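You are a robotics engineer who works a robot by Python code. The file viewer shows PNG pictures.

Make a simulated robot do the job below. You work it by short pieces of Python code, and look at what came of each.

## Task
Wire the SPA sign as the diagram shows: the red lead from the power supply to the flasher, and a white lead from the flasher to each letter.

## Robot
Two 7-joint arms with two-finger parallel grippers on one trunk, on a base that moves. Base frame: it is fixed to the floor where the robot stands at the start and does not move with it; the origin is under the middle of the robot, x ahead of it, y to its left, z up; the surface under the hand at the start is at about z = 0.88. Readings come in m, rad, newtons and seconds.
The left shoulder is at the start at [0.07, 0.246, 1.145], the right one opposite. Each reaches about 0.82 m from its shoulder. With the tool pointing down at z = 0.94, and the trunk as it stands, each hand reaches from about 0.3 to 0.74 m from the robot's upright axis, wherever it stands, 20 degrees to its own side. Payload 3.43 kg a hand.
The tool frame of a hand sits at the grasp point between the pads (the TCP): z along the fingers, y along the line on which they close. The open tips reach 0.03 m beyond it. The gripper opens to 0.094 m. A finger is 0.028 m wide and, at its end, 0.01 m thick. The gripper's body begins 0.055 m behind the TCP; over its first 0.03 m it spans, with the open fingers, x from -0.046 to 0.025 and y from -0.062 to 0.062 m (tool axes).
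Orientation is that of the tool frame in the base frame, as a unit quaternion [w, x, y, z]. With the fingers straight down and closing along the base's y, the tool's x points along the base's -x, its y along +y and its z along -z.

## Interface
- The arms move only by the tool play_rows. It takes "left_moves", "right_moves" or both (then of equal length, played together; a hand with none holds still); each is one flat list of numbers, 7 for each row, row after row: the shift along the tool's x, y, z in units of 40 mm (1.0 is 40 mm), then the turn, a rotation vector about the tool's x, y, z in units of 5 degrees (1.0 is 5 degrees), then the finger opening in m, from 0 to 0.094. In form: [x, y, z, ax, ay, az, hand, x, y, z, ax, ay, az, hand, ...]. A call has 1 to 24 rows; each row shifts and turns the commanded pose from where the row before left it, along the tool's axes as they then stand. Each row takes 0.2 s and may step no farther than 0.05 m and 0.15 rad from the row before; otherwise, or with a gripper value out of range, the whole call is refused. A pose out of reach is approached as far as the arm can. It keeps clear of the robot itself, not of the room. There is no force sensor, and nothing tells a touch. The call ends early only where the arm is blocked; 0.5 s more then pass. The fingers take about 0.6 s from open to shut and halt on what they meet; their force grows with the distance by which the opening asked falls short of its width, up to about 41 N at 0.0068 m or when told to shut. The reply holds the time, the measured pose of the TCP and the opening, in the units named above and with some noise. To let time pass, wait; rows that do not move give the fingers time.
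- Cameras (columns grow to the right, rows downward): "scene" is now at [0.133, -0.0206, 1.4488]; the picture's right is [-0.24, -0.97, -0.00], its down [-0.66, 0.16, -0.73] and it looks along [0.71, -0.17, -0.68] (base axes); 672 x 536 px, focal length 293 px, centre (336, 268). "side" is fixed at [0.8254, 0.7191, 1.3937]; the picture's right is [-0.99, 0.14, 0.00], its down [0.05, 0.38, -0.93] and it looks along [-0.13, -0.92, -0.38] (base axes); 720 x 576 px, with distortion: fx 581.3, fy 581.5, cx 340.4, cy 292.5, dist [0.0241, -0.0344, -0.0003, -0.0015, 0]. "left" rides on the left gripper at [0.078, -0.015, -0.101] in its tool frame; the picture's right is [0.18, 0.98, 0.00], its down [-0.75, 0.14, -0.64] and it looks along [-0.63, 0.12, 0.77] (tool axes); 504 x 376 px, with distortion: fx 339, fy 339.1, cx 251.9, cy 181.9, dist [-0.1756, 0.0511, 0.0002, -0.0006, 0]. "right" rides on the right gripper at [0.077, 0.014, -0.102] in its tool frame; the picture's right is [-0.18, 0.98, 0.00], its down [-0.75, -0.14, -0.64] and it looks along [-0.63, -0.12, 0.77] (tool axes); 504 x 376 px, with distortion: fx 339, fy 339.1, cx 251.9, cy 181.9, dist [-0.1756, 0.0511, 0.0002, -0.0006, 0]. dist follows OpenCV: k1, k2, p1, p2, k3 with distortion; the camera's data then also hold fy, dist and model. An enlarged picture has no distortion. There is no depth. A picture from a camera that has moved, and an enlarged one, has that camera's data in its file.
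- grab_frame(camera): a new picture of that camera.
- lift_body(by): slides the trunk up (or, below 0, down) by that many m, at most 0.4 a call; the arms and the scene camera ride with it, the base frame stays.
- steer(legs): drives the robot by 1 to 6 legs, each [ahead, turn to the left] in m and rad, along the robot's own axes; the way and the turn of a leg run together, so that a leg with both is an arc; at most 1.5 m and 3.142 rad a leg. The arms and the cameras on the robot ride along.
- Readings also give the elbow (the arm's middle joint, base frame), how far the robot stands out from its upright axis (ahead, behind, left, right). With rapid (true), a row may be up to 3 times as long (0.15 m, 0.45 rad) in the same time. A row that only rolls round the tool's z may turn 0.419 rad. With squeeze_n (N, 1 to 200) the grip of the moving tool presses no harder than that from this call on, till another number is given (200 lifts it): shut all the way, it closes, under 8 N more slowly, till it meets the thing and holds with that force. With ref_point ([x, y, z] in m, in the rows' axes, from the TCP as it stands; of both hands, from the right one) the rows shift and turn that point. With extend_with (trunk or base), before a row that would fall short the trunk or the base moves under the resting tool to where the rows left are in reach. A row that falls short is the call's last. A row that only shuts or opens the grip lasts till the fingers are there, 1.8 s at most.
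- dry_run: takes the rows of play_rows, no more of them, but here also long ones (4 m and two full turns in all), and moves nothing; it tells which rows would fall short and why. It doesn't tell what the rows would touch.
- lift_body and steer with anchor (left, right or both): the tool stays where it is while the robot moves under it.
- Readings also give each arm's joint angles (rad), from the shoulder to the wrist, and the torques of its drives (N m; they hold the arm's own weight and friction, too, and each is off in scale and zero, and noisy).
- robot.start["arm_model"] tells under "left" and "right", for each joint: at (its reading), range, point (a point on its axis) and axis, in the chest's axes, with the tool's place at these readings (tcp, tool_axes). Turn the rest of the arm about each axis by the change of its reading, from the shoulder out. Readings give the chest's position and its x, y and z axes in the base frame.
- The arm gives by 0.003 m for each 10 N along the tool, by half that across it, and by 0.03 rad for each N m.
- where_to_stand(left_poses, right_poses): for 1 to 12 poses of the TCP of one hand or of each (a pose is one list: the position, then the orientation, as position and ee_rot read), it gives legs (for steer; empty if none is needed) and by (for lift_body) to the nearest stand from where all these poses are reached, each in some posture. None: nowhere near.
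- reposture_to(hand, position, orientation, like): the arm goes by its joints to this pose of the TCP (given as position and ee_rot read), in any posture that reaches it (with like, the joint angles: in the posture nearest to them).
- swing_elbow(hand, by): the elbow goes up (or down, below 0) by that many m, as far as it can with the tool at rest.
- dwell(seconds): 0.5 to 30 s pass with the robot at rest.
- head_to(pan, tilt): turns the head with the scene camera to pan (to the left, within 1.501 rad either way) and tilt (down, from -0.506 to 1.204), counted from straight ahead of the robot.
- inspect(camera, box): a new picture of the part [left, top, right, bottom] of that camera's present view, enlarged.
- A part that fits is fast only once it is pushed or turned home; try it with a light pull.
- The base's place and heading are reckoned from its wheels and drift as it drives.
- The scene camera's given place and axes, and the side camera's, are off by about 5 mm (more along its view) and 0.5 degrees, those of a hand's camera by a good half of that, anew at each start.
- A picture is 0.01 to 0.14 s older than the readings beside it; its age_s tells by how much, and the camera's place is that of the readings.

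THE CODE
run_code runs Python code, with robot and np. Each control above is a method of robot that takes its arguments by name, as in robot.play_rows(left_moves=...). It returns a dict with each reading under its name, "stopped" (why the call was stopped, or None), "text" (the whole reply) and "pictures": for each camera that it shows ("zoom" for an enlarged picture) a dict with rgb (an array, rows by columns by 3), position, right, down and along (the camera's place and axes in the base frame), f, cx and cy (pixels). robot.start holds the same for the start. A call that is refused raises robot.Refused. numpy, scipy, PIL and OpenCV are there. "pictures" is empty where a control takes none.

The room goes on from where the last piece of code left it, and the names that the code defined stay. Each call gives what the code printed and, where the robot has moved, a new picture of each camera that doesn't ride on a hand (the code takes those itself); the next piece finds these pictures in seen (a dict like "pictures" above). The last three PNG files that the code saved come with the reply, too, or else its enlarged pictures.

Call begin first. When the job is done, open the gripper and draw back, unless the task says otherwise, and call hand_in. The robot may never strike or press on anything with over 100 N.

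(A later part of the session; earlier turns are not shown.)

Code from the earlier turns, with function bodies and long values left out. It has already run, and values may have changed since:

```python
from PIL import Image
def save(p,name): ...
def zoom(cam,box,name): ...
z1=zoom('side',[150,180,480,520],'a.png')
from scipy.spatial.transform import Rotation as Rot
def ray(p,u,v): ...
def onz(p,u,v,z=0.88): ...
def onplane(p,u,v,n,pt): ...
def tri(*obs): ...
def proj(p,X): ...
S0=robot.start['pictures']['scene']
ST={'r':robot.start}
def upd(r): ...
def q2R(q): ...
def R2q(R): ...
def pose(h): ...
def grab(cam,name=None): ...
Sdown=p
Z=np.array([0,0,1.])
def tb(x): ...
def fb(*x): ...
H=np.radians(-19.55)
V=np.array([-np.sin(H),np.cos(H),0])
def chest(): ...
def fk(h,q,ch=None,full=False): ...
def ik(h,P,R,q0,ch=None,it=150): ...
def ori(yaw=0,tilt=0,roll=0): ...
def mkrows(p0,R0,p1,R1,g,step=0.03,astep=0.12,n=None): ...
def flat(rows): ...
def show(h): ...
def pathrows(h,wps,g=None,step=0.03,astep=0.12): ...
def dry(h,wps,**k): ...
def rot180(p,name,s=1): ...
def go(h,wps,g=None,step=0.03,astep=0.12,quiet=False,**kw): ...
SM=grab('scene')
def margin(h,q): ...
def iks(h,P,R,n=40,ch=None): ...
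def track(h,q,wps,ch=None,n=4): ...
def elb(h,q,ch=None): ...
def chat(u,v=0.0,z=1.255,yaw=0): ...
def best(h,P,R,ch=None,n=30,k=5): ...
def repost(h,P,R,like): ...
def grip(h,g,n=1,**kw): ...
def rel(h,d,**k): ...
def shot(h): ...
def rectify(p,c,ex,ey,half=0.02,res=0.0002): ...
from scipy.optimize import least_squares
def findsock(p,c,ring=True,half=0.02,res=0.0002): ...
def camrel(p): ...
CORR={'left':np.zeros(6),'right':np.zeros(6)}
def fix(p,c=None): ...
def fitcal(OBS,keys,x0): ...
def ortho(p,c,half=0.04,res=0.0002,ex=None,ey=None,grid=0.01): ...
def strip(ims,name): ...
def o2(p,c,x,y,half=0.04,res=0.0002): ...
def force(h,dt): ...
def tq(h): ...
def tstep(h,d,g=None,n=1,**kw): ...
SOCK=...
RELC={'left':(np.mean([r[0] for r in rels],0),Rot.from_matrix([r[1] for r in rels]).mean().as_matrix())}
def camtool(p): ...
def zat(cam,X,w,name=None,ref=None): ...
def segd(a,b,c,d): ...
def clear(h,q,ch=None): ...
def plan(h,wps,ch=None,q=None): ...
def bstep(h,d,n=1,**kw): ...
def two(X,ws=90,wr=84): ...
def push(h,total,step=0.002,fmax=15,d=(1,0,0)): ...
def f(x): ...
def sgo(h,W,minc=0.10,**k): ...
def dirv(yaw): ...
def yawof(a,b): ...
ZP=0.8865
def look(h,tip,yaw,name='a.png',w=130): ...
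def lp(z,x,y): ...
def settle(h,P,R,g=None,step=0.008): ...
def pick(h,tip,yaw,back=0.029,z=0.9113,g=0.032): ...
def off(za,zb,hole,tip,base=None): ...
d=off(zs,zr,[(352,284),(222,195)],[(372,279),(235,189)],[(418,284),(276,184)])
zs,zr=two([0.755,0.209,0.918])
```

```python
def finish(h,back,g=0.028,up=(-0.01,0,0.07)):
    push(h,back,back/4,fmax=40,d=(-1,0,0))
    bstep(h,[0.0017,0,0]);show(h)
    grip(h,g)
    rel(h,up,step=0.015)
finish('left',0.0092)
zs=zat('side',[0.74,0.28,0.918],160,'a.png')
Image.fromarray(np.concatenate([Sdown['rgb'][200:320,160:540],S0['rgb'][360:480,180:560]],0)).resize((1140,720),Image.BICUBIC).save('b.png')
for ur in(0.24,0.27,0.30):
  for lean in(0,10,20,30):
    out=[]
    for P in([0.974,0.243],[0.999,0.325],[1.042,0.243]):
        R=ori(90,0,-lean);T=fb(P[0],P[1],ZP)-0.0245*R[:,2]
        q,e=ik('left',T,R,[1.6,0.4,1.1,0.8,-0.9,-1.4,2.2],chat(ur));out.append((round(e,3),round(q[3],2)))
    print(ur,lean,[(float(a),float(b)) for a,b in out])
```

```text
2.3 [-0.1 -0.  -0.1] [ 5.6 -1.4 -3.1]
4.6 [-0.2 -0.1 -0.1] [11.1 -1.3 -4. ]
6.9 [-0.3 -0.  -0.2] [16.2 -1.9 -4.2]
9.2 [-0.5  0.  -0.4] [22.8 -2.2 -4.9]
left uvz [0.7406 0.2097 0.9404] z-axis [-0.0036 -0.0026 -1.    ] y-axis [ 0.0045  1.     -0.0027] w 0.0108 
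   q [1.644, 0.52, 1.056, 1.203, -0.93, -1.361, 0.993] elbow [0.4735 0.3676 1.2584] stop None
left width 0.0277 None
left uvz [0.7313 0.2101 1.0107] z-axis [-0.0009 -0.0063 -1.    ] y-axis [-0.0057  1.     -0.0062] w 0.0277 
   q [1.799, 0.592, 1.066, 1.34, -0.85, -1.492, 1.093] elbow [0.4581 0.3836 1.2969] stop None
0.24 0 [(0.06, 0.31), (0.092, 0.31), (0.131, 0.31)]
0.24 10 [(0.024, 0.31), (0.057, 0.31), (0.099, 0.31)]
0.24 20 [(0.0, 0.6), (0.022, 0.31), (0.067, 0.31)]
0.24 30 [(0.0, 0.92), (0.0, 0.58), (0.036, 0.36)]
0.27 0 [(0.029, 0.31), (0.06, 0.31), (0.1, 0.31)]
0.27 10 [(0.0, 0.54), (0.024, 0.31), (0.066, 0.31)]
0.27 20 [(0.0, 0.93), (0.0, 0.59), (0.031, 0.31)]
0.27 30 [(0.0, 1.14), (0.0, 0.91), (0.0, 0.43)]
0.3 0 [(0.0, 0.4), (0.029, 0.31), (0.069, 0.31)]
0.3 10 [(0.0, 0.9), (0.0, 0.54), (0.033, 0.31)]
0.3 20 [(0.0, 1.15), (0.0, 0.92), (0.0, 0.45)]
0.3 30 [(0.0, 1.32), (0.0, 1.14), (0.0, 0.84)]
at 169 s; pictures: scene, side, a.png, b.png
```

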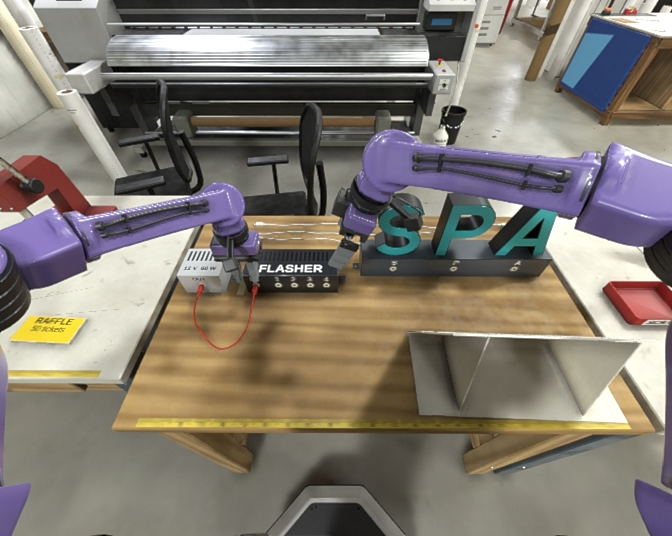

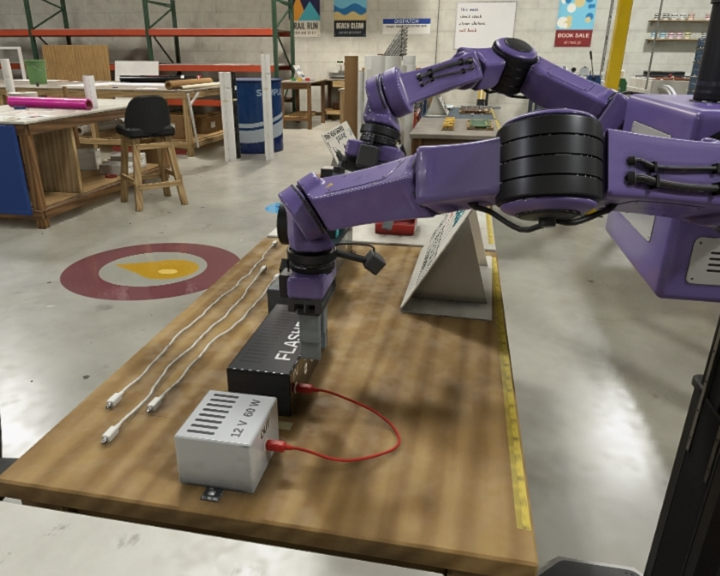

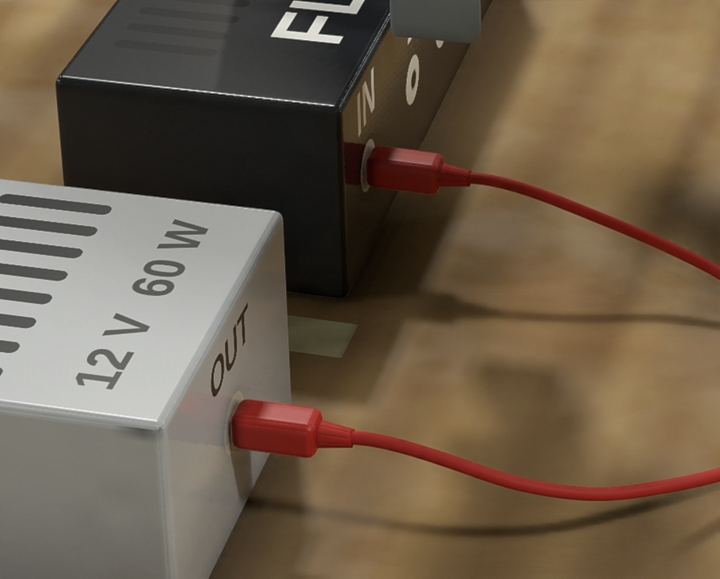

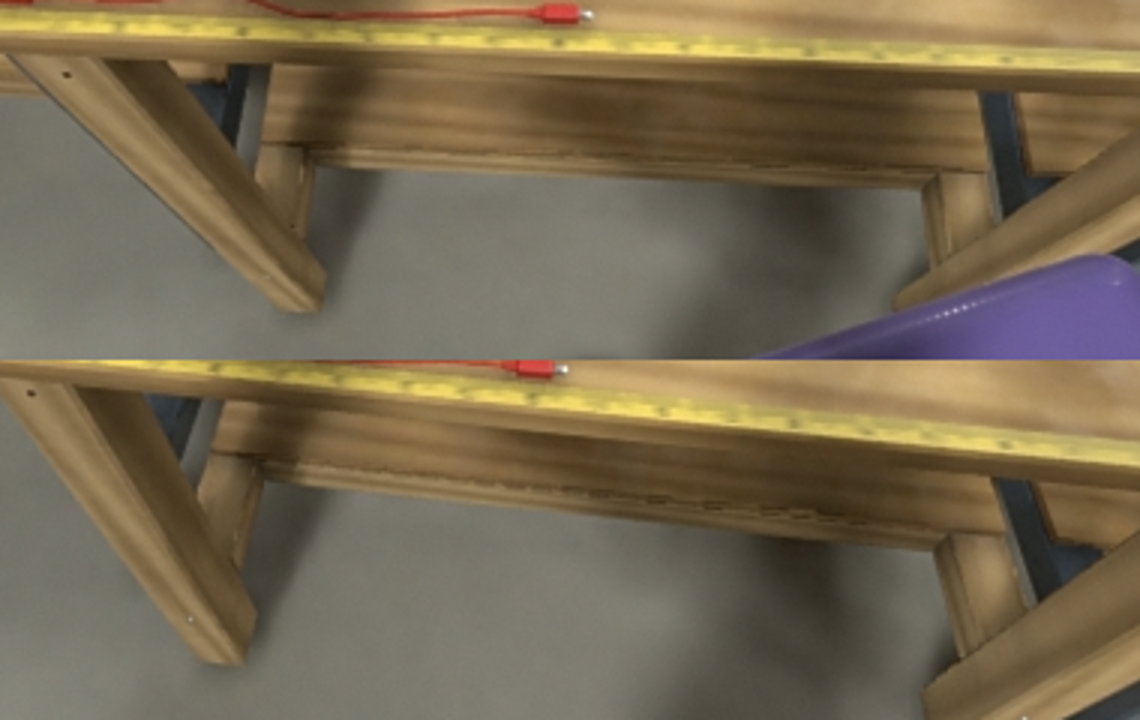

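```python
for z in(0.1,0.15,0.2,0.25,0.3):
    a=tb(onz(Sdown,261.7,249.3,z));b=tb(onz(Sdown,473.3,258.3,z));print(z,a,b,a[1]-b[1])
a=tb(onz(Sdown,160+318/3,200+311/3,0));b=tb(onz(Sdown,160+893/3,200+305/3,0));print(a,b,a[1]-b[1])
a=tb(onz(S0,180+246/3,360+(665-360)/3,0));b=tb(onz(S0,180+926/3,360+(716-360)/3,0));print(a,b,a[1]-b[1])
D1=grab('side')
# chest corners seen from the side camera at this stand and at the stand with u=0.043
print(tb(chest()[0]))
for v in(0.12,0.14,0.16,0.18): print(v,tb(onplane(D1,672,297,V,fb(0,v,0))),tb(onplane(D1,607,232,V,fb(0,-v,0))))
```

```text
0.1 [0.7001 0.4103 0.1   ] [ 0.6928 -0.6289  0.1   ] 1.0391584469442243
0.15 [0.6775 0.3954 0.15  ] [ 0.6705 -0.6043  0.15  ] 0.9996887399044104
0.2 [0.6549 0.3805 0.2   ] [ 0.6481 -0.5797  0.2   ] 0.9602190328645963
0.25 [0.6323 0.3657 0.25  ] [ 0.6258 -0.5551  0.25  ] 0.9207493258247823
0.3 [0.6096 0.3508 0.3   ] [ 0.6034 -0.5305  0.3   ] 0.8812796187849682
[0.4513 0.3798 0.    ] [ 0.499  -0.5701  0.    ] 0.949876804776471
[0.4439 0.3715 0.    ] [ 0.4772 -0.5684  0.    ] 0.9399094145572129
[ 0.1383 -0.0008  1.2536]
0.12 [0.2296 0.12   1.0772] [ 0.2705 -0.12    1.1006]
0.14 [0.237  0.14   1.0847] [ 0.2656 -0.14    1.0951]
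0.16 [0.2444 0.16   1.0923] [ 0.2606 -0.16    1.0897]
0.18 [0.2518 0.18   1.0999] [ 0.2556 -0.18    1.0842]
at 169 s; pictures: none, as the robot has not moved
```

```python
sgo('left',[([0.66,0.28,1.10],ori(10,0)),([0.60,0.40,1.28],ori(50,15))])
sgo('right',[([0.64,-0.08,1.36],ori(80,30,-25))])
ch=chat(0.28,0,1.255,-30)
for P in([0.974,0.243],[0.999,0.325],[1.042,0.243]):
    q,e=ik('left',fb(P[0],P[1],0.911),ori(90),[1.6,0.4,1.1,0.8,-0.9,-1.4,2.2],ch);print(q.round(2),round(e,4),elb('left',q,ch))
for v in(0.149,0.063):
    q,e=ik('left',fb(0.725,v,0.941),ori(0),[1.7,1.2,1.1,2.0,-1.2,-1.4,1.4],ch);print(q.round(2),round(e,4),elb('left',q,ch))
```

```text
left uvz [0.5999 0.4008 1.2805] z-axis [ 0.1703  0.1969 -0.9655] y-axis [-0.7615  0.6481 -0.0021] w 0.0277 
   q [2.717, 1.183, 0.841, 1.817, -0.592, -2.232, 2.145] elbow [0.281  0.5033 1.3651] stop None
   clear {'easel': np.float64(0.522), 'letters': np.float64(0.597)}
right uvz [ 0.6386 -0.077   1.3608] z-axis [ 0.4486  0.4268 -0.7852] y-axis [-0.8918  0.1552 -0.4251] w 0.0941 
   q [2.433, 0.75, 1.304, 1.787, -0.696, -1.33, -0.103] elbow [ 0.3626 -0.4218  1.4237] stop None
   clear {'easel': np.float64(0.281), 'letters': np.float64(0.378)}
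[ 1.73  1.25  0.88  1.28 -0.99 -1.26  2.4 ] 0.0 [0.6964 0.3531 1.2545]
[ 1.64  1.25  0.91  1.   -0.84 -1.29  2.11] 0.0 [0.697  0.3521 1.2451]
[ 1.51  0.98  1.01  0.76 -0.74 -1.35  2.17] 0.0 [0.734  0.2829 1.2287]
[ 1.71  1.73  0.98  2.38 -1.47 -1.53  1.67] 0.0 [0.5919 0.4389 1.2357]
[ 1.71  1.35  1.    2.3  -1.43 -1.45  1.94] 0.0001 [0.6799 0.3732 1.2514]
at 175 s; pictures: scene, side
```

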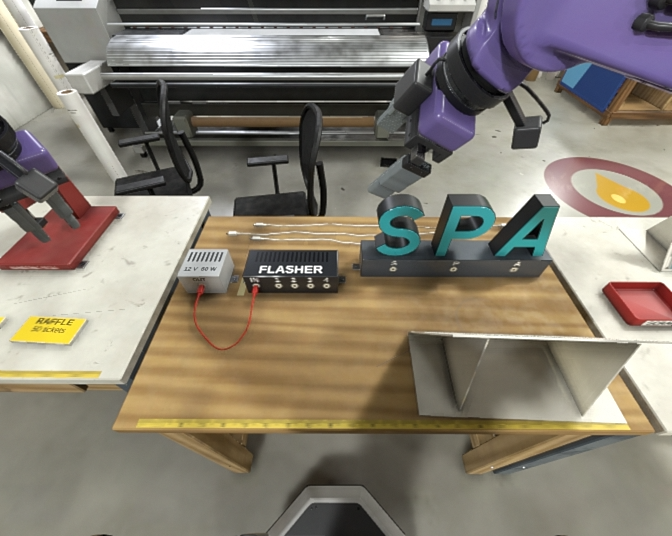

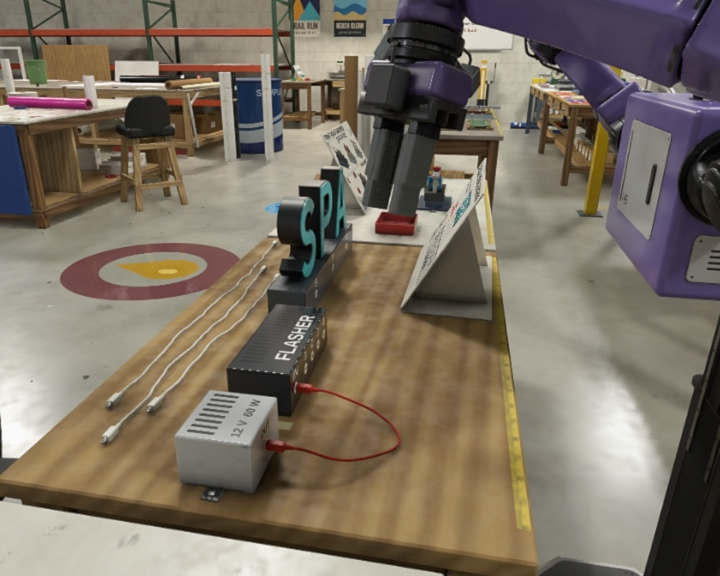

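```python
r=upd(robot.steer(legs=[[0.133,0]]));print(r['stopped'],tb(chest()[0]))
r=upd(robot.steer(legs=[[0,np.radians(-30)]]));print(r['stopped'],tb(chest()[0]),np.degrees(r['robot x, y, heading'][2]-H))
r=upd(robot.head_to(pan=0.52,tilt=0.95))
show('left');show('right')
```

```text
None [ 0.2677 -0.0001  1.2538]
None [0.2682 0.0001 1.2549] -30.3546239558947
left uvz [0.8695 0.111  1.2803] z-axis [ 0.2473  0.0915 -0.9646] y-axis [-0.3314  0.9435  0.0045] w 0.0277 
   q [2.717, 1.178, 0.838, 1.815, -0.59, -2.232, 2.145] elbow [0.6477 0.3632 1.3673] stop None
right uvz [ 0.6609 -0.3218  1.3616] z-axis [ 0.6038  0.1418 -0.7844] y-axis [-0.6905  0.5847 -0.4258] w 0.0941 
   q [2.433, 0.749, 1.302, 1.785, -0.696, -1.328, -0.103] elbow [ 0.2496 -0.4822  1.4258] stop None
at 180 s; pictures: scene, side
```

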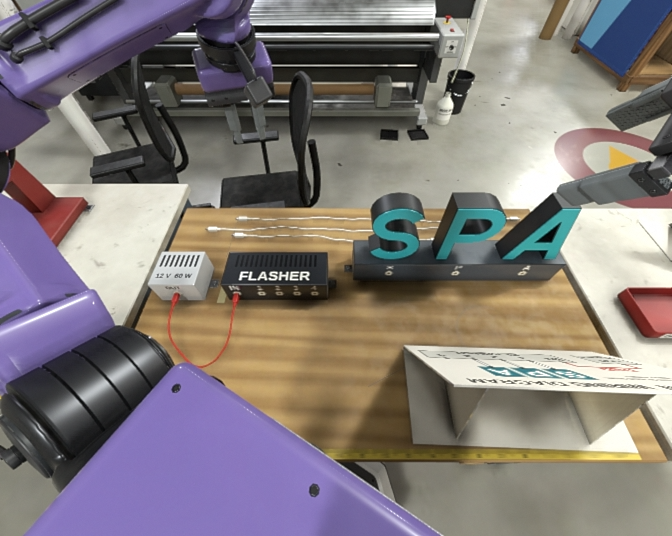

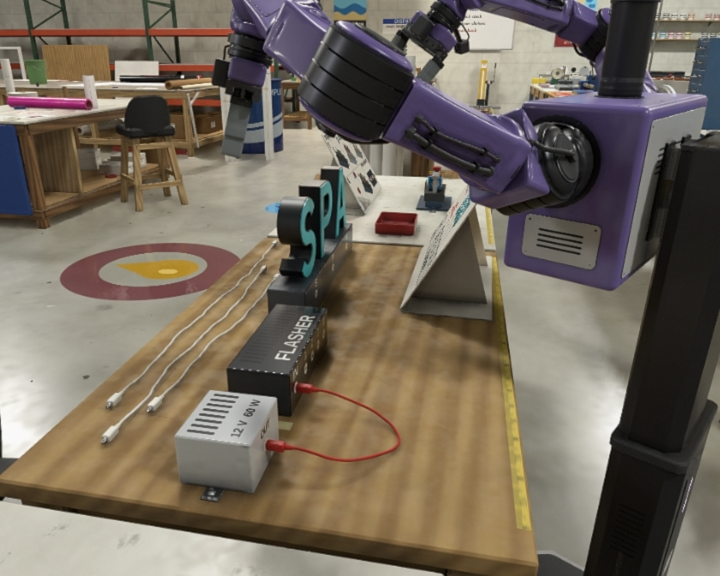

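```python
sgo('left',[([0.74,0.10,1.10],ori(0,8)),([0.712,0.10,1.0],ori(0,5))],g=0.094)
def socks(h,names,g=None):
    upd(robot.dwell(seconds=0.5));p=fix(shot(h));out={}
    for k in names:
        X,sc=findsock(p,fb(SOCK[k]));out[k]=(p,*proj(p,X),sc);print(k,tb(X),round(sc,2),'on z=.917:',tb(onz(p,*proj(p,X),0.917)))
    return out
for k in SOCK: SOCK[k][2]=0.917
o=socks('left',['1','2','3']);save(o['1'][0],'b.png')
tip=np.array([1.042,0.277,ZP]);yaw=90;T=tip-0.029*dirv(yaw)
W=[([0.76,0.12,1.08],ori(10)),([0.95,0.22,1.05],ori(70)),([T[0]-0.005,T[1],0.955],ori(yaw))]
plan('left',W);dry('left',W)
```

```text
left uvz [0.7121 0.0984 1.0004] z-axis [ 0.0854 -0.0014 -0.9963] y-axis [-0.0033  1.     -0.0016] w 0.094 
   q [2.464, 1.691, 0.424, 2.48, -1.367, -1.775, 1.948] elbow [0.6047 0.4223 1.2236] stop None
   clear {'easel': np.float64(0.312), 'letters': np.float64(0.266)}
1 [0.7606 0.1469 0.916 ] 0.99 on z=.917: [0.7599 0.1466 0.917 ]
2 [0.7605 0.1037 0.9156] 0.98 on z=.917: [0.7595 0.1036 0.917 ]
3 [0.7604 0.0605 0.915 ] 0.98 on z=.917: [0.759  0.0608 0.917 ]
err 0.0002 margin 0.07 clear {'easel': np.float64(0.317), 'letters': np.float64(0.249)} end q [ 1.75  0.95  0.65  0.79 -0.52 -1.34  2.11] elbow [0.73 0.28 1.27]
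every row is in reach
at 184 s; pictures: scene, side, b.png
```

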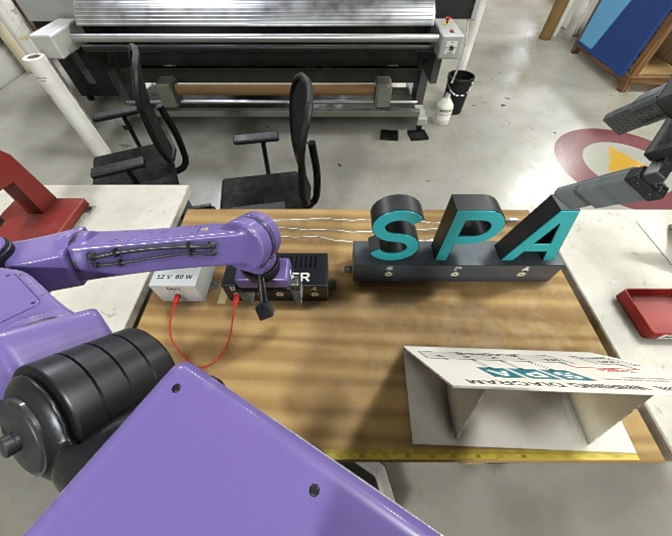

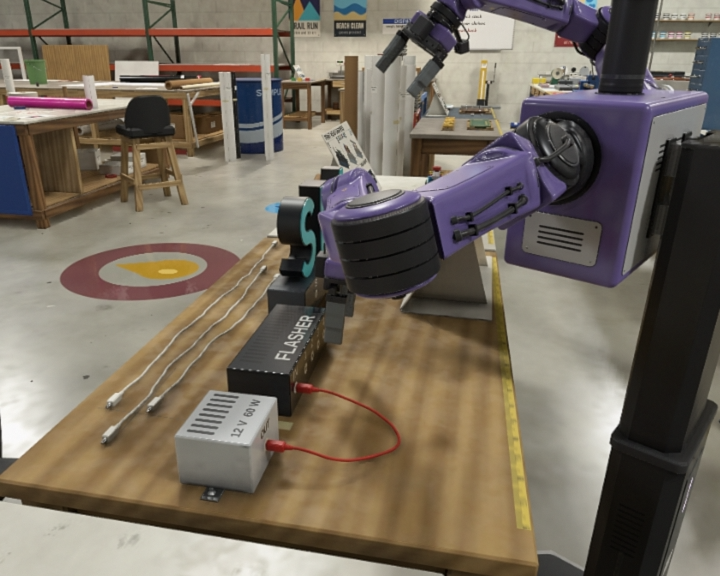

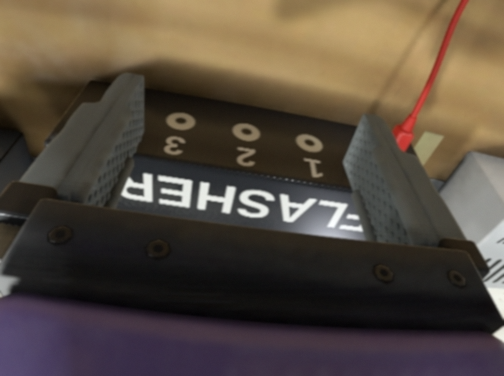

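```python
SOCK['1'][:2]=[0.7599,0.1467];SOCK['2'][:2]=[0.7595,0.1036];SOCK['3'][:2]=[0.759,0.0607]
sgo('left',W,g=0.04)
lk=look('left',tip,yaw)
```

```text
left uvz [1.0397 0.2473 0.956 ] z-axis [ 0.0028  0.0005 -1.    ] y-axis [-1.      0.007  -0.0028] w 0.0397 
   q [1.747, 0.944, 0.649, 0.778, -0.515, -1.344, 2.105] elbow [0.7275 0.276  1.2697] stop None
   clear {'easel': np.float64(0.377), 'letters': np.float64(0.343)}
at 189 s; pictures: scene, side, a.png
```

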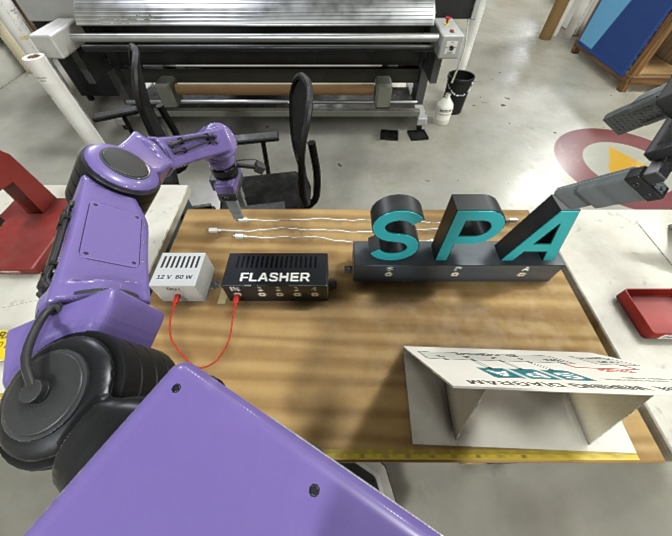

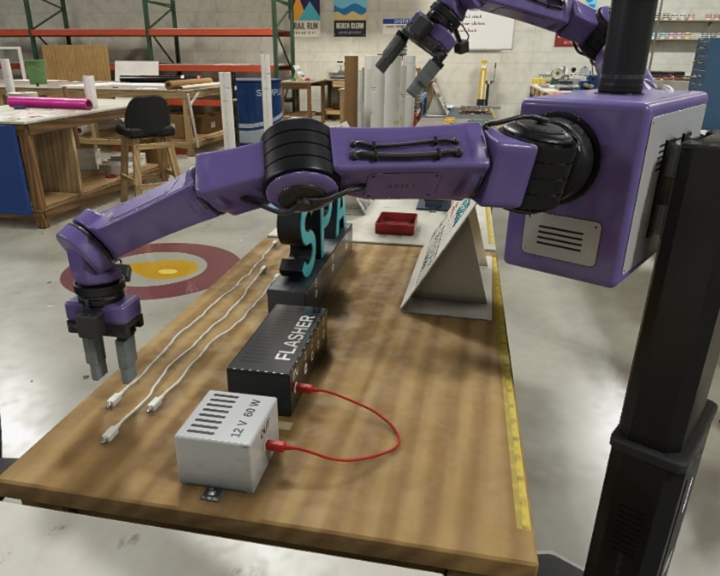

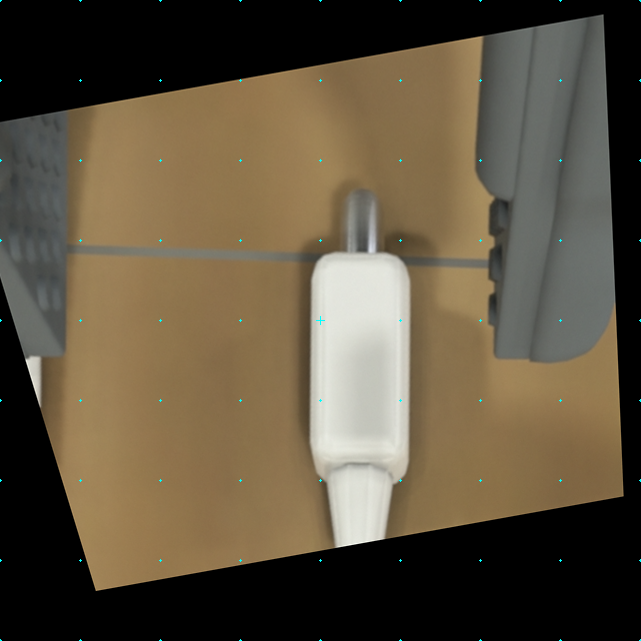

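```python
tip=lp(lk,362,188);yaw=yawof(tip,lp(lk,360,540));print(tip,yaw)
pick('left',tip,yaw)
lk=look('left',tip,yaw,'a.png',150)
zs=zat('side',tip,100,'b.png')
```

```text
[1.0473 0.2735 0.8865] 89.67445930134059
left uvz [1.0466 0.2457 0.9267] z-axis [-0.0061  0.0018 -1.    ] y-axis [-1.      0.0014  0.0061] w 0.0317 
   q [1.58, 0.855, 0.698, 0.586, -0.41, -1.356, 2.037] elbow [0.7349 0.2526 1.2384] stop None
left uvz [1.0469 0.2455 0.9103] z-axis [-0.0061  0.0018 -1.    ] y-axis [-1.     -0.0002  0.0061] w 0.0317 
   q [1.501, 0.819, 0.719, 0.503, -0.368, -1.351, 2.0] elbow [0.7344 0.2415 1.2232] stop None
at 193 s; pictures: scene, side, a.png, b.png
```

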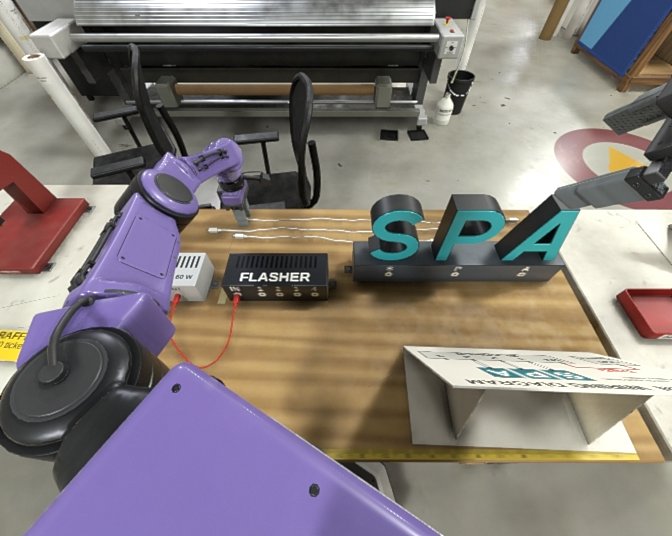

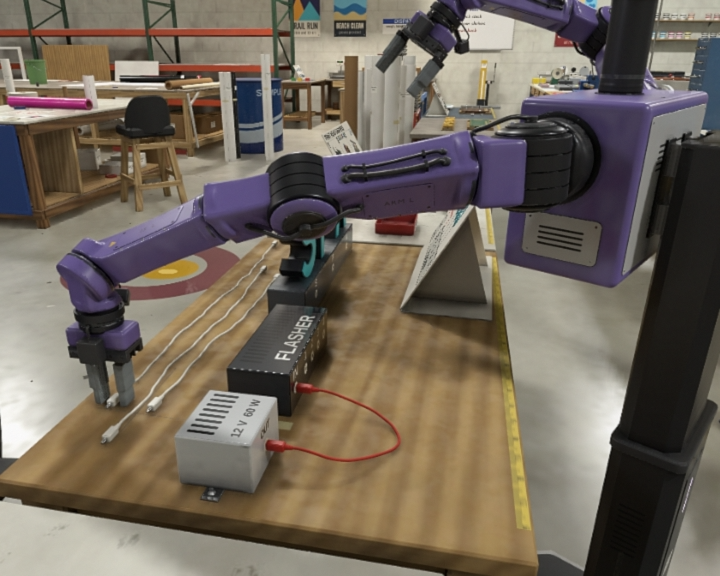

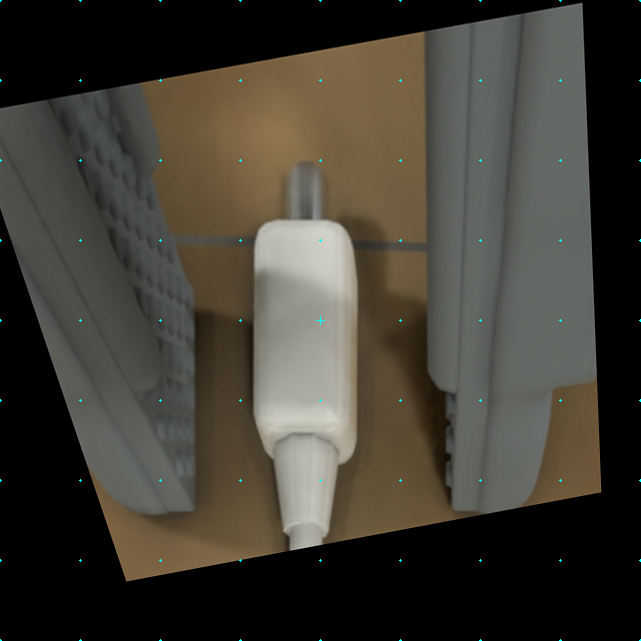

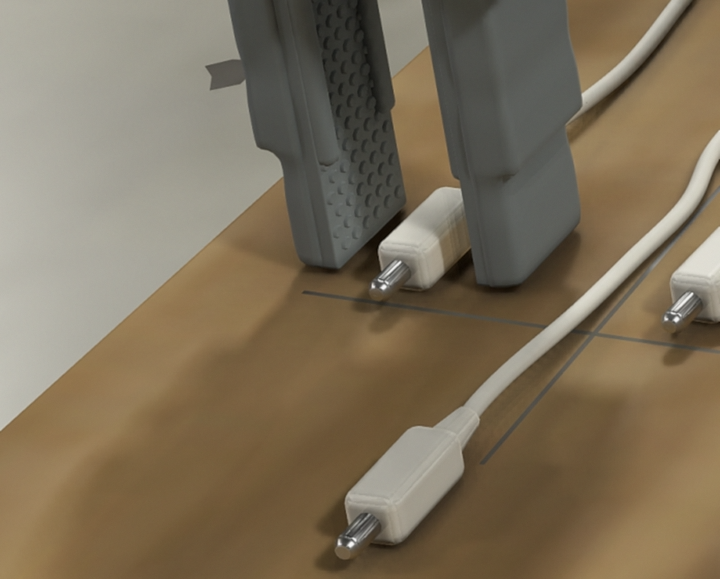

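```python
bstep('left',[-0.0015,-0.001,0.0005])
grip('left',0.017);grip('left',0.0)
rel('left',[-0.005,0.0,0.05],step=0.01)
z=robot.inspect(camera='left',box=[190,70,310,200])['pictures']['zoom'];save(z,'b.png')
WL=[([1.03,0.28,1.15],ori(60,25)),([1.02,0.25,1.40],ori(25,60)),([0.99,0.18,1.65],ori(5,95)),([0.93,0.12,1.87],ori(-5,120))]
plan('left',WL);dry('left',WL)
```

```text
left width 0.0164 None
left width 0.0108 None
left uvz [1.04   0.2467 0.9601] z-axis [-0.0061  0.0018 -1.    ] y-axis [-1.     -0.0002  0.0061] w 0.0108 
   q [1.724, 0.944, 0.703, 0.759, -0.534, -1.381, 2.129] elbow [0.7264 0.2748 1.2676] stop None
err 0.0002 margin 0.03 clear {'easel': np.float64(0.377), 'letters': np.float64(0.321)} end q [ 2.82  0.57  1.08  0.76 -1.96 -0.7   0.89] elbow [0.6  0.24 1.5 ]
every row is in reach
at 196 s; pictures: scene, side, b.png
```

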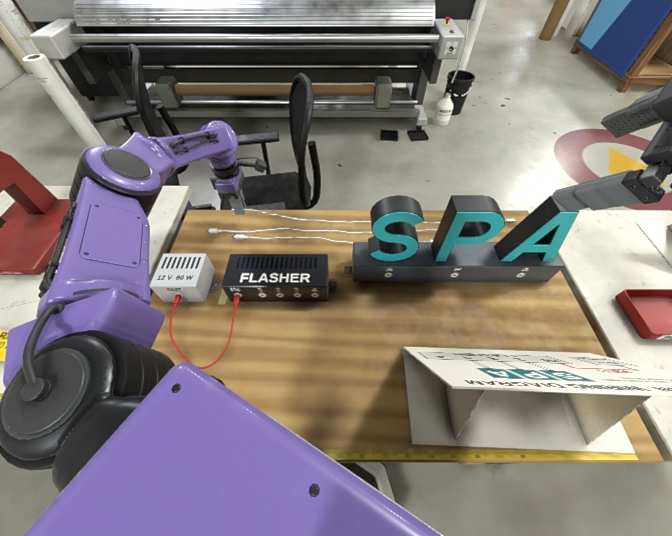

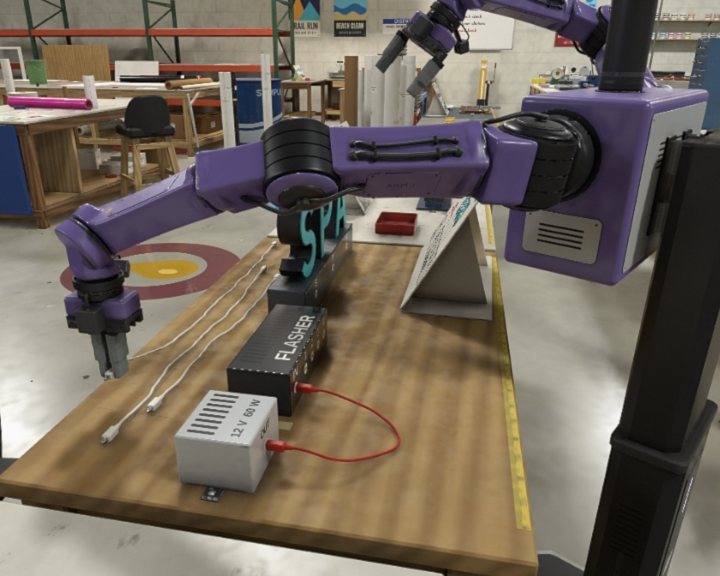

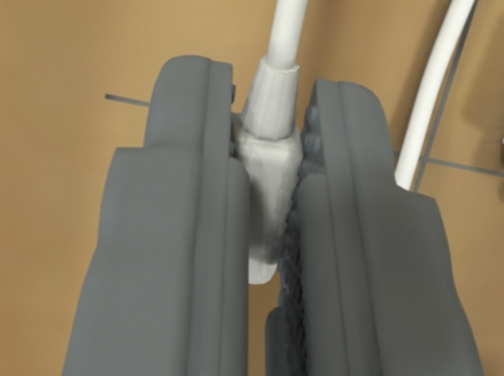

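```python
go('left',WL[:2],step=0.018,astep=0.07)
```

```text
left uvz [1.0168 0.2461 1.4011] z-axis [ 0.7888  0.362  -0.4968] y-axis [-0.4176  0.9086 -0.0011] w 0.0108 
   q [2.693, 1.274, 0.935, 1.593, -1.637, -1.869, 1.628] elbow [0.6428 0.3752 1.348 ] stop None
at 203 s; pictures: scene, side
```

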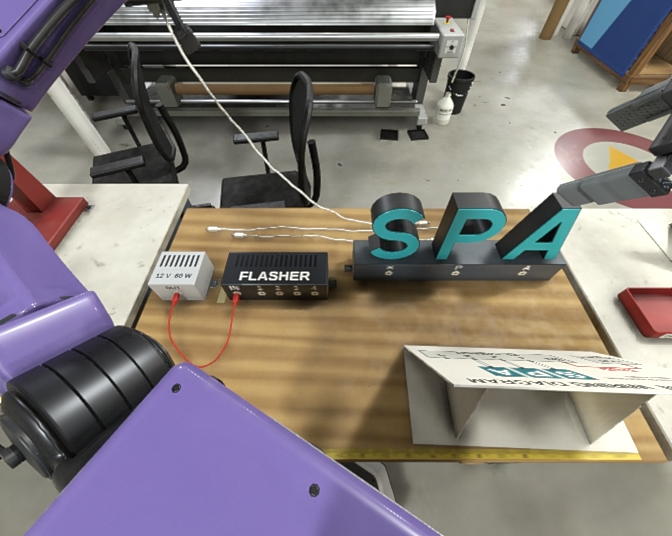

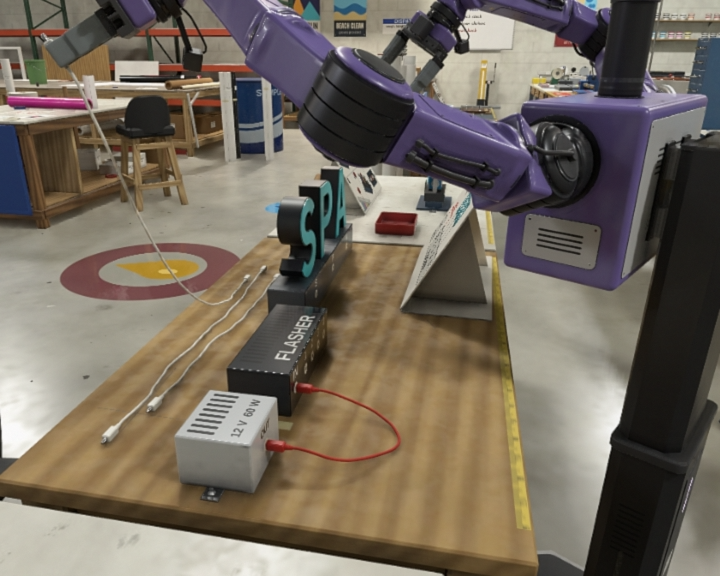

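```python
WL2=[([1.015,0.20,1.62],ori(5,95)),([1.0,0.16,1.77],ori(0,115)),([0.92,0.12,1.88],ori(-5,125))]
dry('left',WL2)
go('left',WL2,step=0.015,astep=0.07)
upd(robot.dwell(seconds=2));
```

```text
every row is in reach
left uvz [0.9232 0.1235 1.882 ] z-axis [ 0.8166 -0.065   0.5735] y-axis [ 0.083   0.9965 -0.0052] w 0.0108 
   q [2.731, 0.571, 1.293, 0.7, -2.161, -0.661, 0.857] elbow [0.6163 0.2337 1.4907] stop None
at 214 s; pictures: scene, side
```

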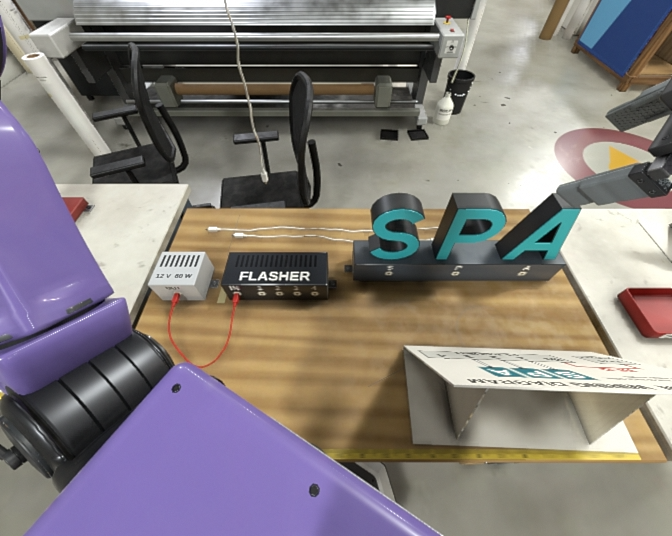

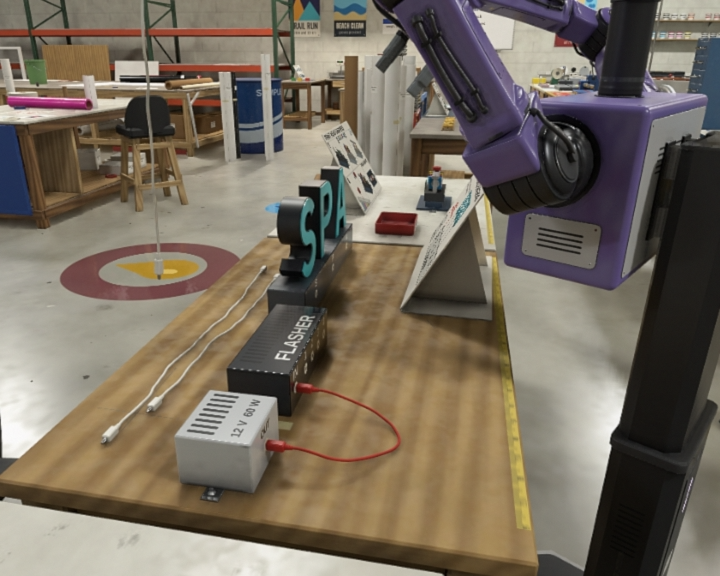

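```python
r=upd(robot.steer(legs=[[0,np.radians(15)]]))
sgo('right',[([0.70,-0.40,1.36],ori(20,20,-10))])
r=upd(robot.steer(legs=[[0,np.radians(15)]]));print(r['stopped'],tb(chest()[0]),np.degrees(r['robot x, y, heading'][2]-H))
r=upd(robot.head_to(pan=0.0,tilt=1.0))
show('left');show('right')
WD=[([0.70,0.15,1.88],ori(-20,125)),([0.63,-0.08,1.80],ori(-45,115)),([0.63,-0.08,1.72],ori(-45,105)),([0.64,0.05,1.62],ori(-35,90)),([0.66,0.20,1.50],ori(-15,60))]
plan('left',WD);dry('left',WD)
```

```text
right uvz [ 0.7017 -0.4031  1.3583] z-axis [ 0.3787 -0.0316 -0.925 ] y-axis [-0.3357  0.9267 -0.1691] w 0.0941 
   q [2.672, 0.869, 0.942, 1.616, -0.525, -1.778, 0.51] elbow [ 0.3232 -0.4835  1.434 ] stop None
   clear {'easel': np.float64(0.241), 'letters': np.float64(0.341)}
None [ 0.2688 -0.0004  1.2565] -0.5035228295788097
left uvz [0.772  0.4382 1.8819] z-axis [0.7377 0.3558 0.5737] y-axis [-0.4321  0.9018 -0.0037] w 0.0108 
   q [2.733, 0.574, 1.288, 0.705, -2.161, -0.66, 0.859] elbow [0.4493 0.3778 1.4917] stop None
right uvz [ 0.7927 -0.2758  1.3584] z-axis [ 0.3736  0.0714 -0.9249] y-axis [-0.568   0.8059 -0.1672] w 0.0941 
   q [2.67, 0.867, 0.941, 1.614, -0.527, -1.775, 0.506] elbow [ 0.446  -0.4503  1.4312] stop None
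err 0.0001 margin 0.06 clear {'easel': np.float64(0.465), 'letters': np.float64(0.561)} end q [ 2.91  1.11  1.34  2.06 -0.81 -1.63  1.27] elbow [0.38 0.49 1.41]
every row is in reach
at 225 s; pictures: scene, side
```

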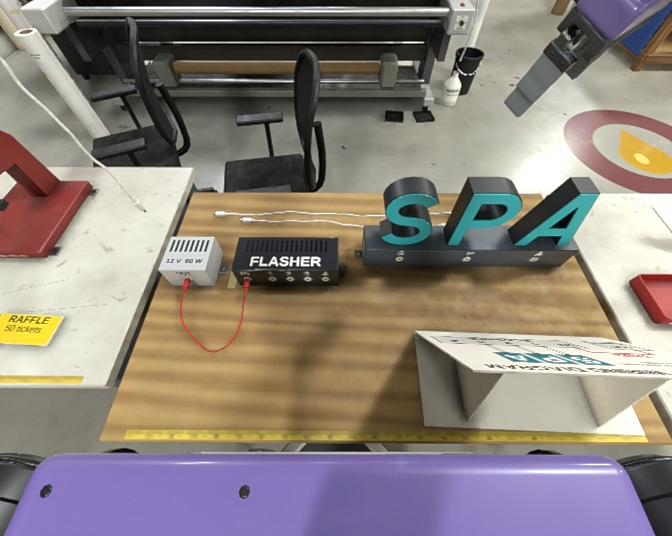

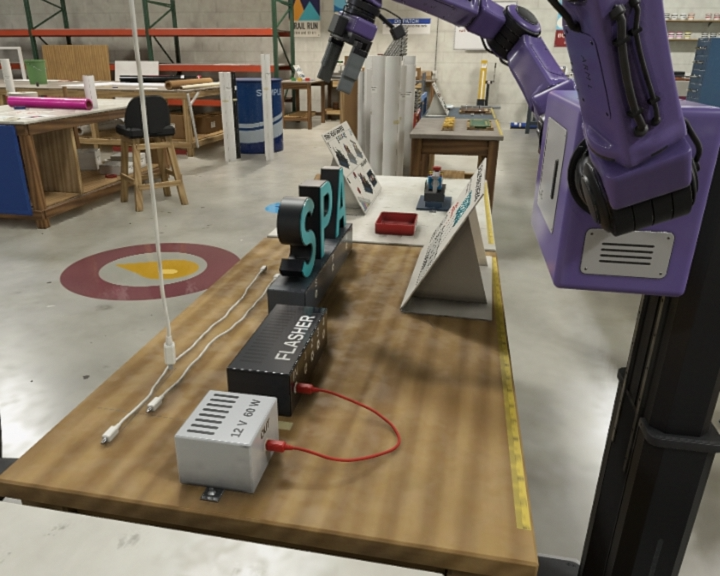

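```python
def keepup(h,minc=0.17):
    c=clear(h,ST['r'][h+'_joint angles'])['easel']
    if c<minc: upd(robot.swing_elbow(hand=h,by=minc+0.03-c));print('swing',c,'->',clear(h,ST['r'][h+'_joint angles']))
sgo('right',[([0.72,-0.02,1.20],ori(10,15))]);keepup('right',0.22)
CR=[]
for P,R in [([0.70,0.09,1.03],ori(0,5)),([0.69,0.11,1.01],ori(35,5)),([0.69,0.08,1.01],ori(-35,5)),([0.67,0.085,0.99],ori(0,25)),([0.705,0.085,0.975],ori(0,10)),([0.69,0.04,1.0],ori(50,15)),([0.69,0.06,1.0],ori(-15,15))]:
    if not sgo('right',[(P,R)],quiet=True): break
    keepup('right');upd(robot.dwell(seconds=0.5));CR.append(shot('right'))
SOCK['4']=np.array([0.7586,0.0177,0.917])
Image.fromarray(np.concatenate([np.concatenate([rectify(p,fb(SOCK[k]),-V,-Z,0.018,0.0004) for k in '1234'],1) for p in CR],0)).save('a.png')
```

```text
right uvz [ 0.7222 -0.0219  1.1984] z-axis [ 0.2516  0.0414 -0.9669] y-axis [-0.1705  0.9854 -0.0022] w 0.0941 
   q [2.555, 0.281, 0.948, 1.873, -0.578, -1.236, 1.367] elbow [ 0.5103 -0.3048  1.4816] stop None
   clear {'easel': np.float64(0.185), 'letters': np.float64(0.221)}
swing 0.185 -> {'easel': np.float64(0.185), 'letters': np.float64(0.22)}
   clear {'easel': np.float64(0.177), 'letters': np.float64(0.267)}
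   clear {'easel': np.float64(0.167), 'letters': np.float64(0.276)}
swing 0.167 -> {'easel': np.float64(0.176), 'letters': np.float64(0.279)}
   clear {'easel': np.float64(0.175), 'letters': np.float64(0.264)}
   clear {'easel': np.float64(0.172), 'letters': np.float64(0.302)}
   clear {'easel': np.float64(0.153), 'letters': np.float64(0.251)}
swing 0.153 -> {'easel': np.float64(0.169), 'letters': np.float64(0.263)}
   clear {'easel': np.float64(0.169), 'letters': np.float64(0.225)}
swing 0.169 -> {'easel': np.float64(0.177), 'letters': np.float64(0.226)}
   clear {'easel': np.float64(0.169), 'letters': np.float64(0.262)}
swing 0.169 -> {'easel': np.float64(0.179), 'letters': np.float64(0.263)}
at 254 s; pictures: scene, side, a.png
```

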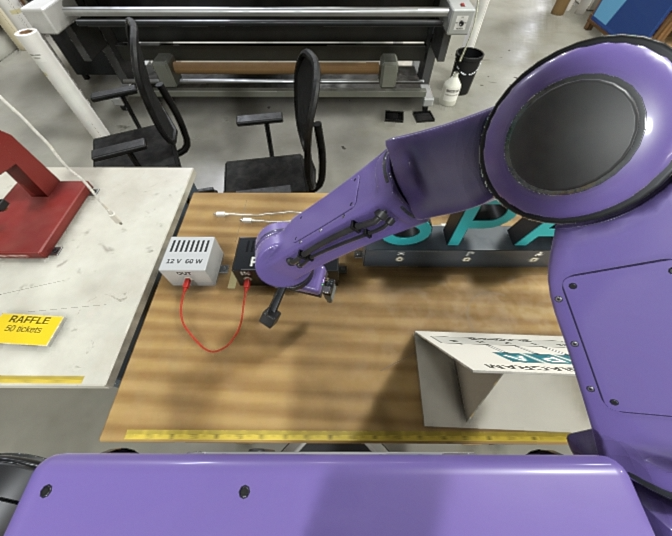

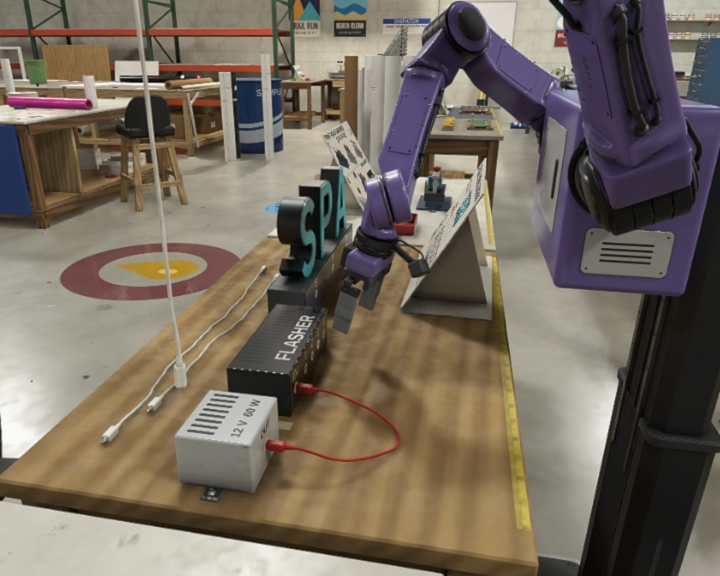

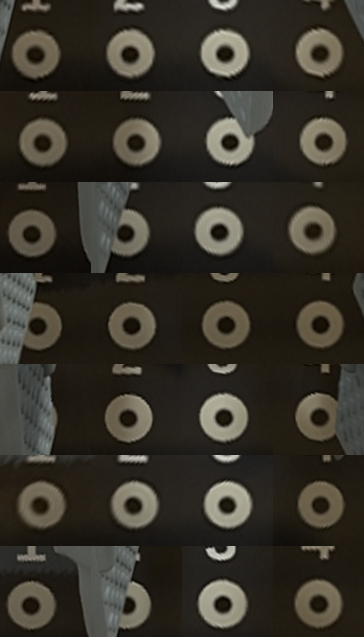

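```python
show('left');print(tb(chest()[0]))
OBR=[]
for i,ks in enumerate(['1234','124','134','234','23','1234','134']):
    for k in ks:
        X,sc=findsock(CR[i],fb(SOCK[k]));OBR.append((CR[i],k,proj(CR[i],X)))
def f(x):
    r=[]
    for p,k,uv in OBR:
        i=int(k)-1;pp=fix(p,x[:6]);v=x[8]-i*x[9];X=fb(x[6]+x[7]*(v-0.1),v,x[10])
        r+=list((proj(pp,X)-uv)*np.linalg.norm(X-pp['position'])/339/0.0005)
    return np.r_[r,x[:3]/0.003,x[3:6]/0.005,(x[10]-0.917)/0.0004]
s=least_squares(f,np.r_[np.zeros(6),0.76,0,0.147,0.043,0.917],x_scale=0.001)
print(s.x,np.sqrt(np.mean(s.fun**2))*0.5,np.sqrt(np.diag(np.linalg.inv(s.jac.T@s.jac))));CORR['right']=s.x[:6].copy()
for i,k in enumerate('1234'): v=s.x[8]-i*s.x[9];SOCK[k]=np.array([s.x[6]+s.x[7]*(v-0.1),v,0.917]);print(k,SOCK[k])
rl=[camrel(p) for p in CR];RELC['right']=(np.mean([r[0] for r in rl],0),Rot.from_matrix([r[1] for r in rl]).mean().as_matrix());print(RELC['right'][0])
SOCK['S']=np.array([0.818,-0.172,0.917]);SOCK['P']=np.array([0.817,-0.345,0.917]);SOCK['A']=np.array([0.816,-0.52,0.917])
sc=grab('scene');print([tb(onz(sc,*uv,0.917)) for uv in[(400,259),(467,259),(535,259)]])
x,e=tri((z1,386,-20),(SM,543,190));
for n,a,b in [('S top',(SM,400,190),(S0,435,166)),('P top left front',(SM,447,203),(S0,486,176)),('P bottom left front',(SM,434,251),(S0,462,230)),('base top left front',(SM,363,253),(S0,392,230))]:
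    x,e=tri(a,b);print(n,tb(x),e)
```

```text
left uvz [0.7705 0.4375 1.8809] z-axis [0.7381 0.355  0.5737] y-axis [-0.4305  0.9026 -0.0046] w 0.0108 
   q [2.735, 0.578, 1.285, 0.714, -2.164, -0.663, 0.866] elbow [0.4481 0.383  1.4895] stop None
[ 0.2685 -0.0001  1.2559]
[-0.0057 -0.0005  0.0021 -0.0044  0.0042  0.0075  0.7603  0.0166  0.1486  0.0432  0.9168] 0.4692123581854938 [0.0008 0.0009 0.001  0.0034 0.0035 0.0039 0.0004 0.0051 0.0005 0.0002 0.0004]
1 [0.7611 0.1486 0.917 ]
2 [0.7604 0.1054 0.917 ]
3 [0.7597 0.0622 0.917 ]
4 [0.7589 0.019  0.917 ]
[ 0.0776  0.0145 -0.1013]
[array([ 0.8195, -0.1674,  0.917 ]), array([ 0.8189, -0.3407,  0.917 ]), array([ 0.8183, -0.5167,  0.917 ])]
S top [ 0.8954 -0.1622  1.1193] [0.0028 0.0028]
P top left front [ 0.8231 -0.2646  1.1315] [0.0007 0.0007]
P bottom left front [ 0.8121 -0.2593  0.9814] [0.0085 0.0085]
base top left front [ 0.8337 -0.0725  0.9521] [0.0054 0.0054]
at 254 s; pictures: none, as the robot has not moved
```

```python
SOCK['S'][:2]=[0.818,-0.168];SOCK['P'][:2]=[0.816,-0.342];SOCK['A'][:2]=[0.814,-0.517]
LO={}
for k in 'SPA':
    v=SOCK[k][1]
    W=[([0.75,v,1.0],ori(0,20))]
    if k=='S': W=[([0.70,-0.05,1.02],ori(0,20))]+W
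    plan('right',W)
    if not sgo('right',W,step=0.02): break
    keepup('right',0.15)
    LO[k]=socks('right',[k])[k];save(LO[k][0],k+'.png')
```

```text
err 0.0 margin 0.22 clear {'easel': np.float64(0.153), 'letters': np.float64(0.135)} end q [ 2.4   0.3   0.4   2.1  -1.44 -0.56  1.65] elbow [ 0.55 -0.32  1.44]
right uvz [ 0.7507 -0.1692  0.9987] z-axis [ 0.3442 -0.003  -0.9389] y-axis [ 0.0022  1.     -0.0023] w 0.0941 
   q [2.4, 0.286, 0.389, 2.096, -1.447, -0.552, 1.662] elbow [ 0.5475 -0.3175  1.4423] stop None
   clear {'easel': np.float64(0.165), 'letters': np.float64(0.135)}
S [ 0.818  -0.1668  0.9176] 0.93 on z=.917: [ 0.8187 -0.1669  0.917 ]
err 0.0001 margin 0.38 clear {'easel': np.float64(0.164), 'letters': np.float64(0.135)} end q [ 2.58  0.73  0.03  2.08 -1.39 -0.51  1.05] elbow [ 0.48 -0.44  1.42]
right uvz [ 0.7501 -0.3411  1.001 ] z-axis [ 0.3457 -0.0007 -0.9383] y-axis [ 0.0018  1.     -0.0001] w 0.0941 
   q [2.585, 0.724, 0.028, 2.087, -1.401, -0.517, 1.063] elbow [ 0.4769 -0.4387  1.4219] stop None
   clear {'easel': np.float64(0.165), 'letters': np.float64(0.135)}
P [ 0.816  -0.3358  0.9182] 0.91 on z=.917: [ 0.8173 -0.3359  0.917 ]
err 0.0001 margin 0.13 clear {'easel': np.float64(0.137), 'letters': np.float64(0.135)} end q [ 2.83  1.16 -0.22  1.75 -1.07 -0.75  0.32] elbow [ 0.4  -0.51  1.35]
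right uvz [ 0.7502 -0.5158  0.9991] z-axis [ 0.3353  0.0035 -0.9421] y-axis [0.0007 1.     0.004 ] w 0.0941 
   q [2.822, 1.159, -0.206, 1.744, -1.059, -0.763, 0.316] elbow [ 0.3991 -0.5149  1.3518] stop None
   clear {'easel': np.float64(0.138), 'letters': np.float64(0.135)}
swing 0.138 -> {'easel': np.float64(0.156), 'letters': np.float64(0.136)}
A [ 0.814  -0.509   0.9192] 0.66 on z=.917: [ 0.8164 -0.5091  0.917 ]
at 265 s; pictures: scene, side, S.png, P.png, A.png
```

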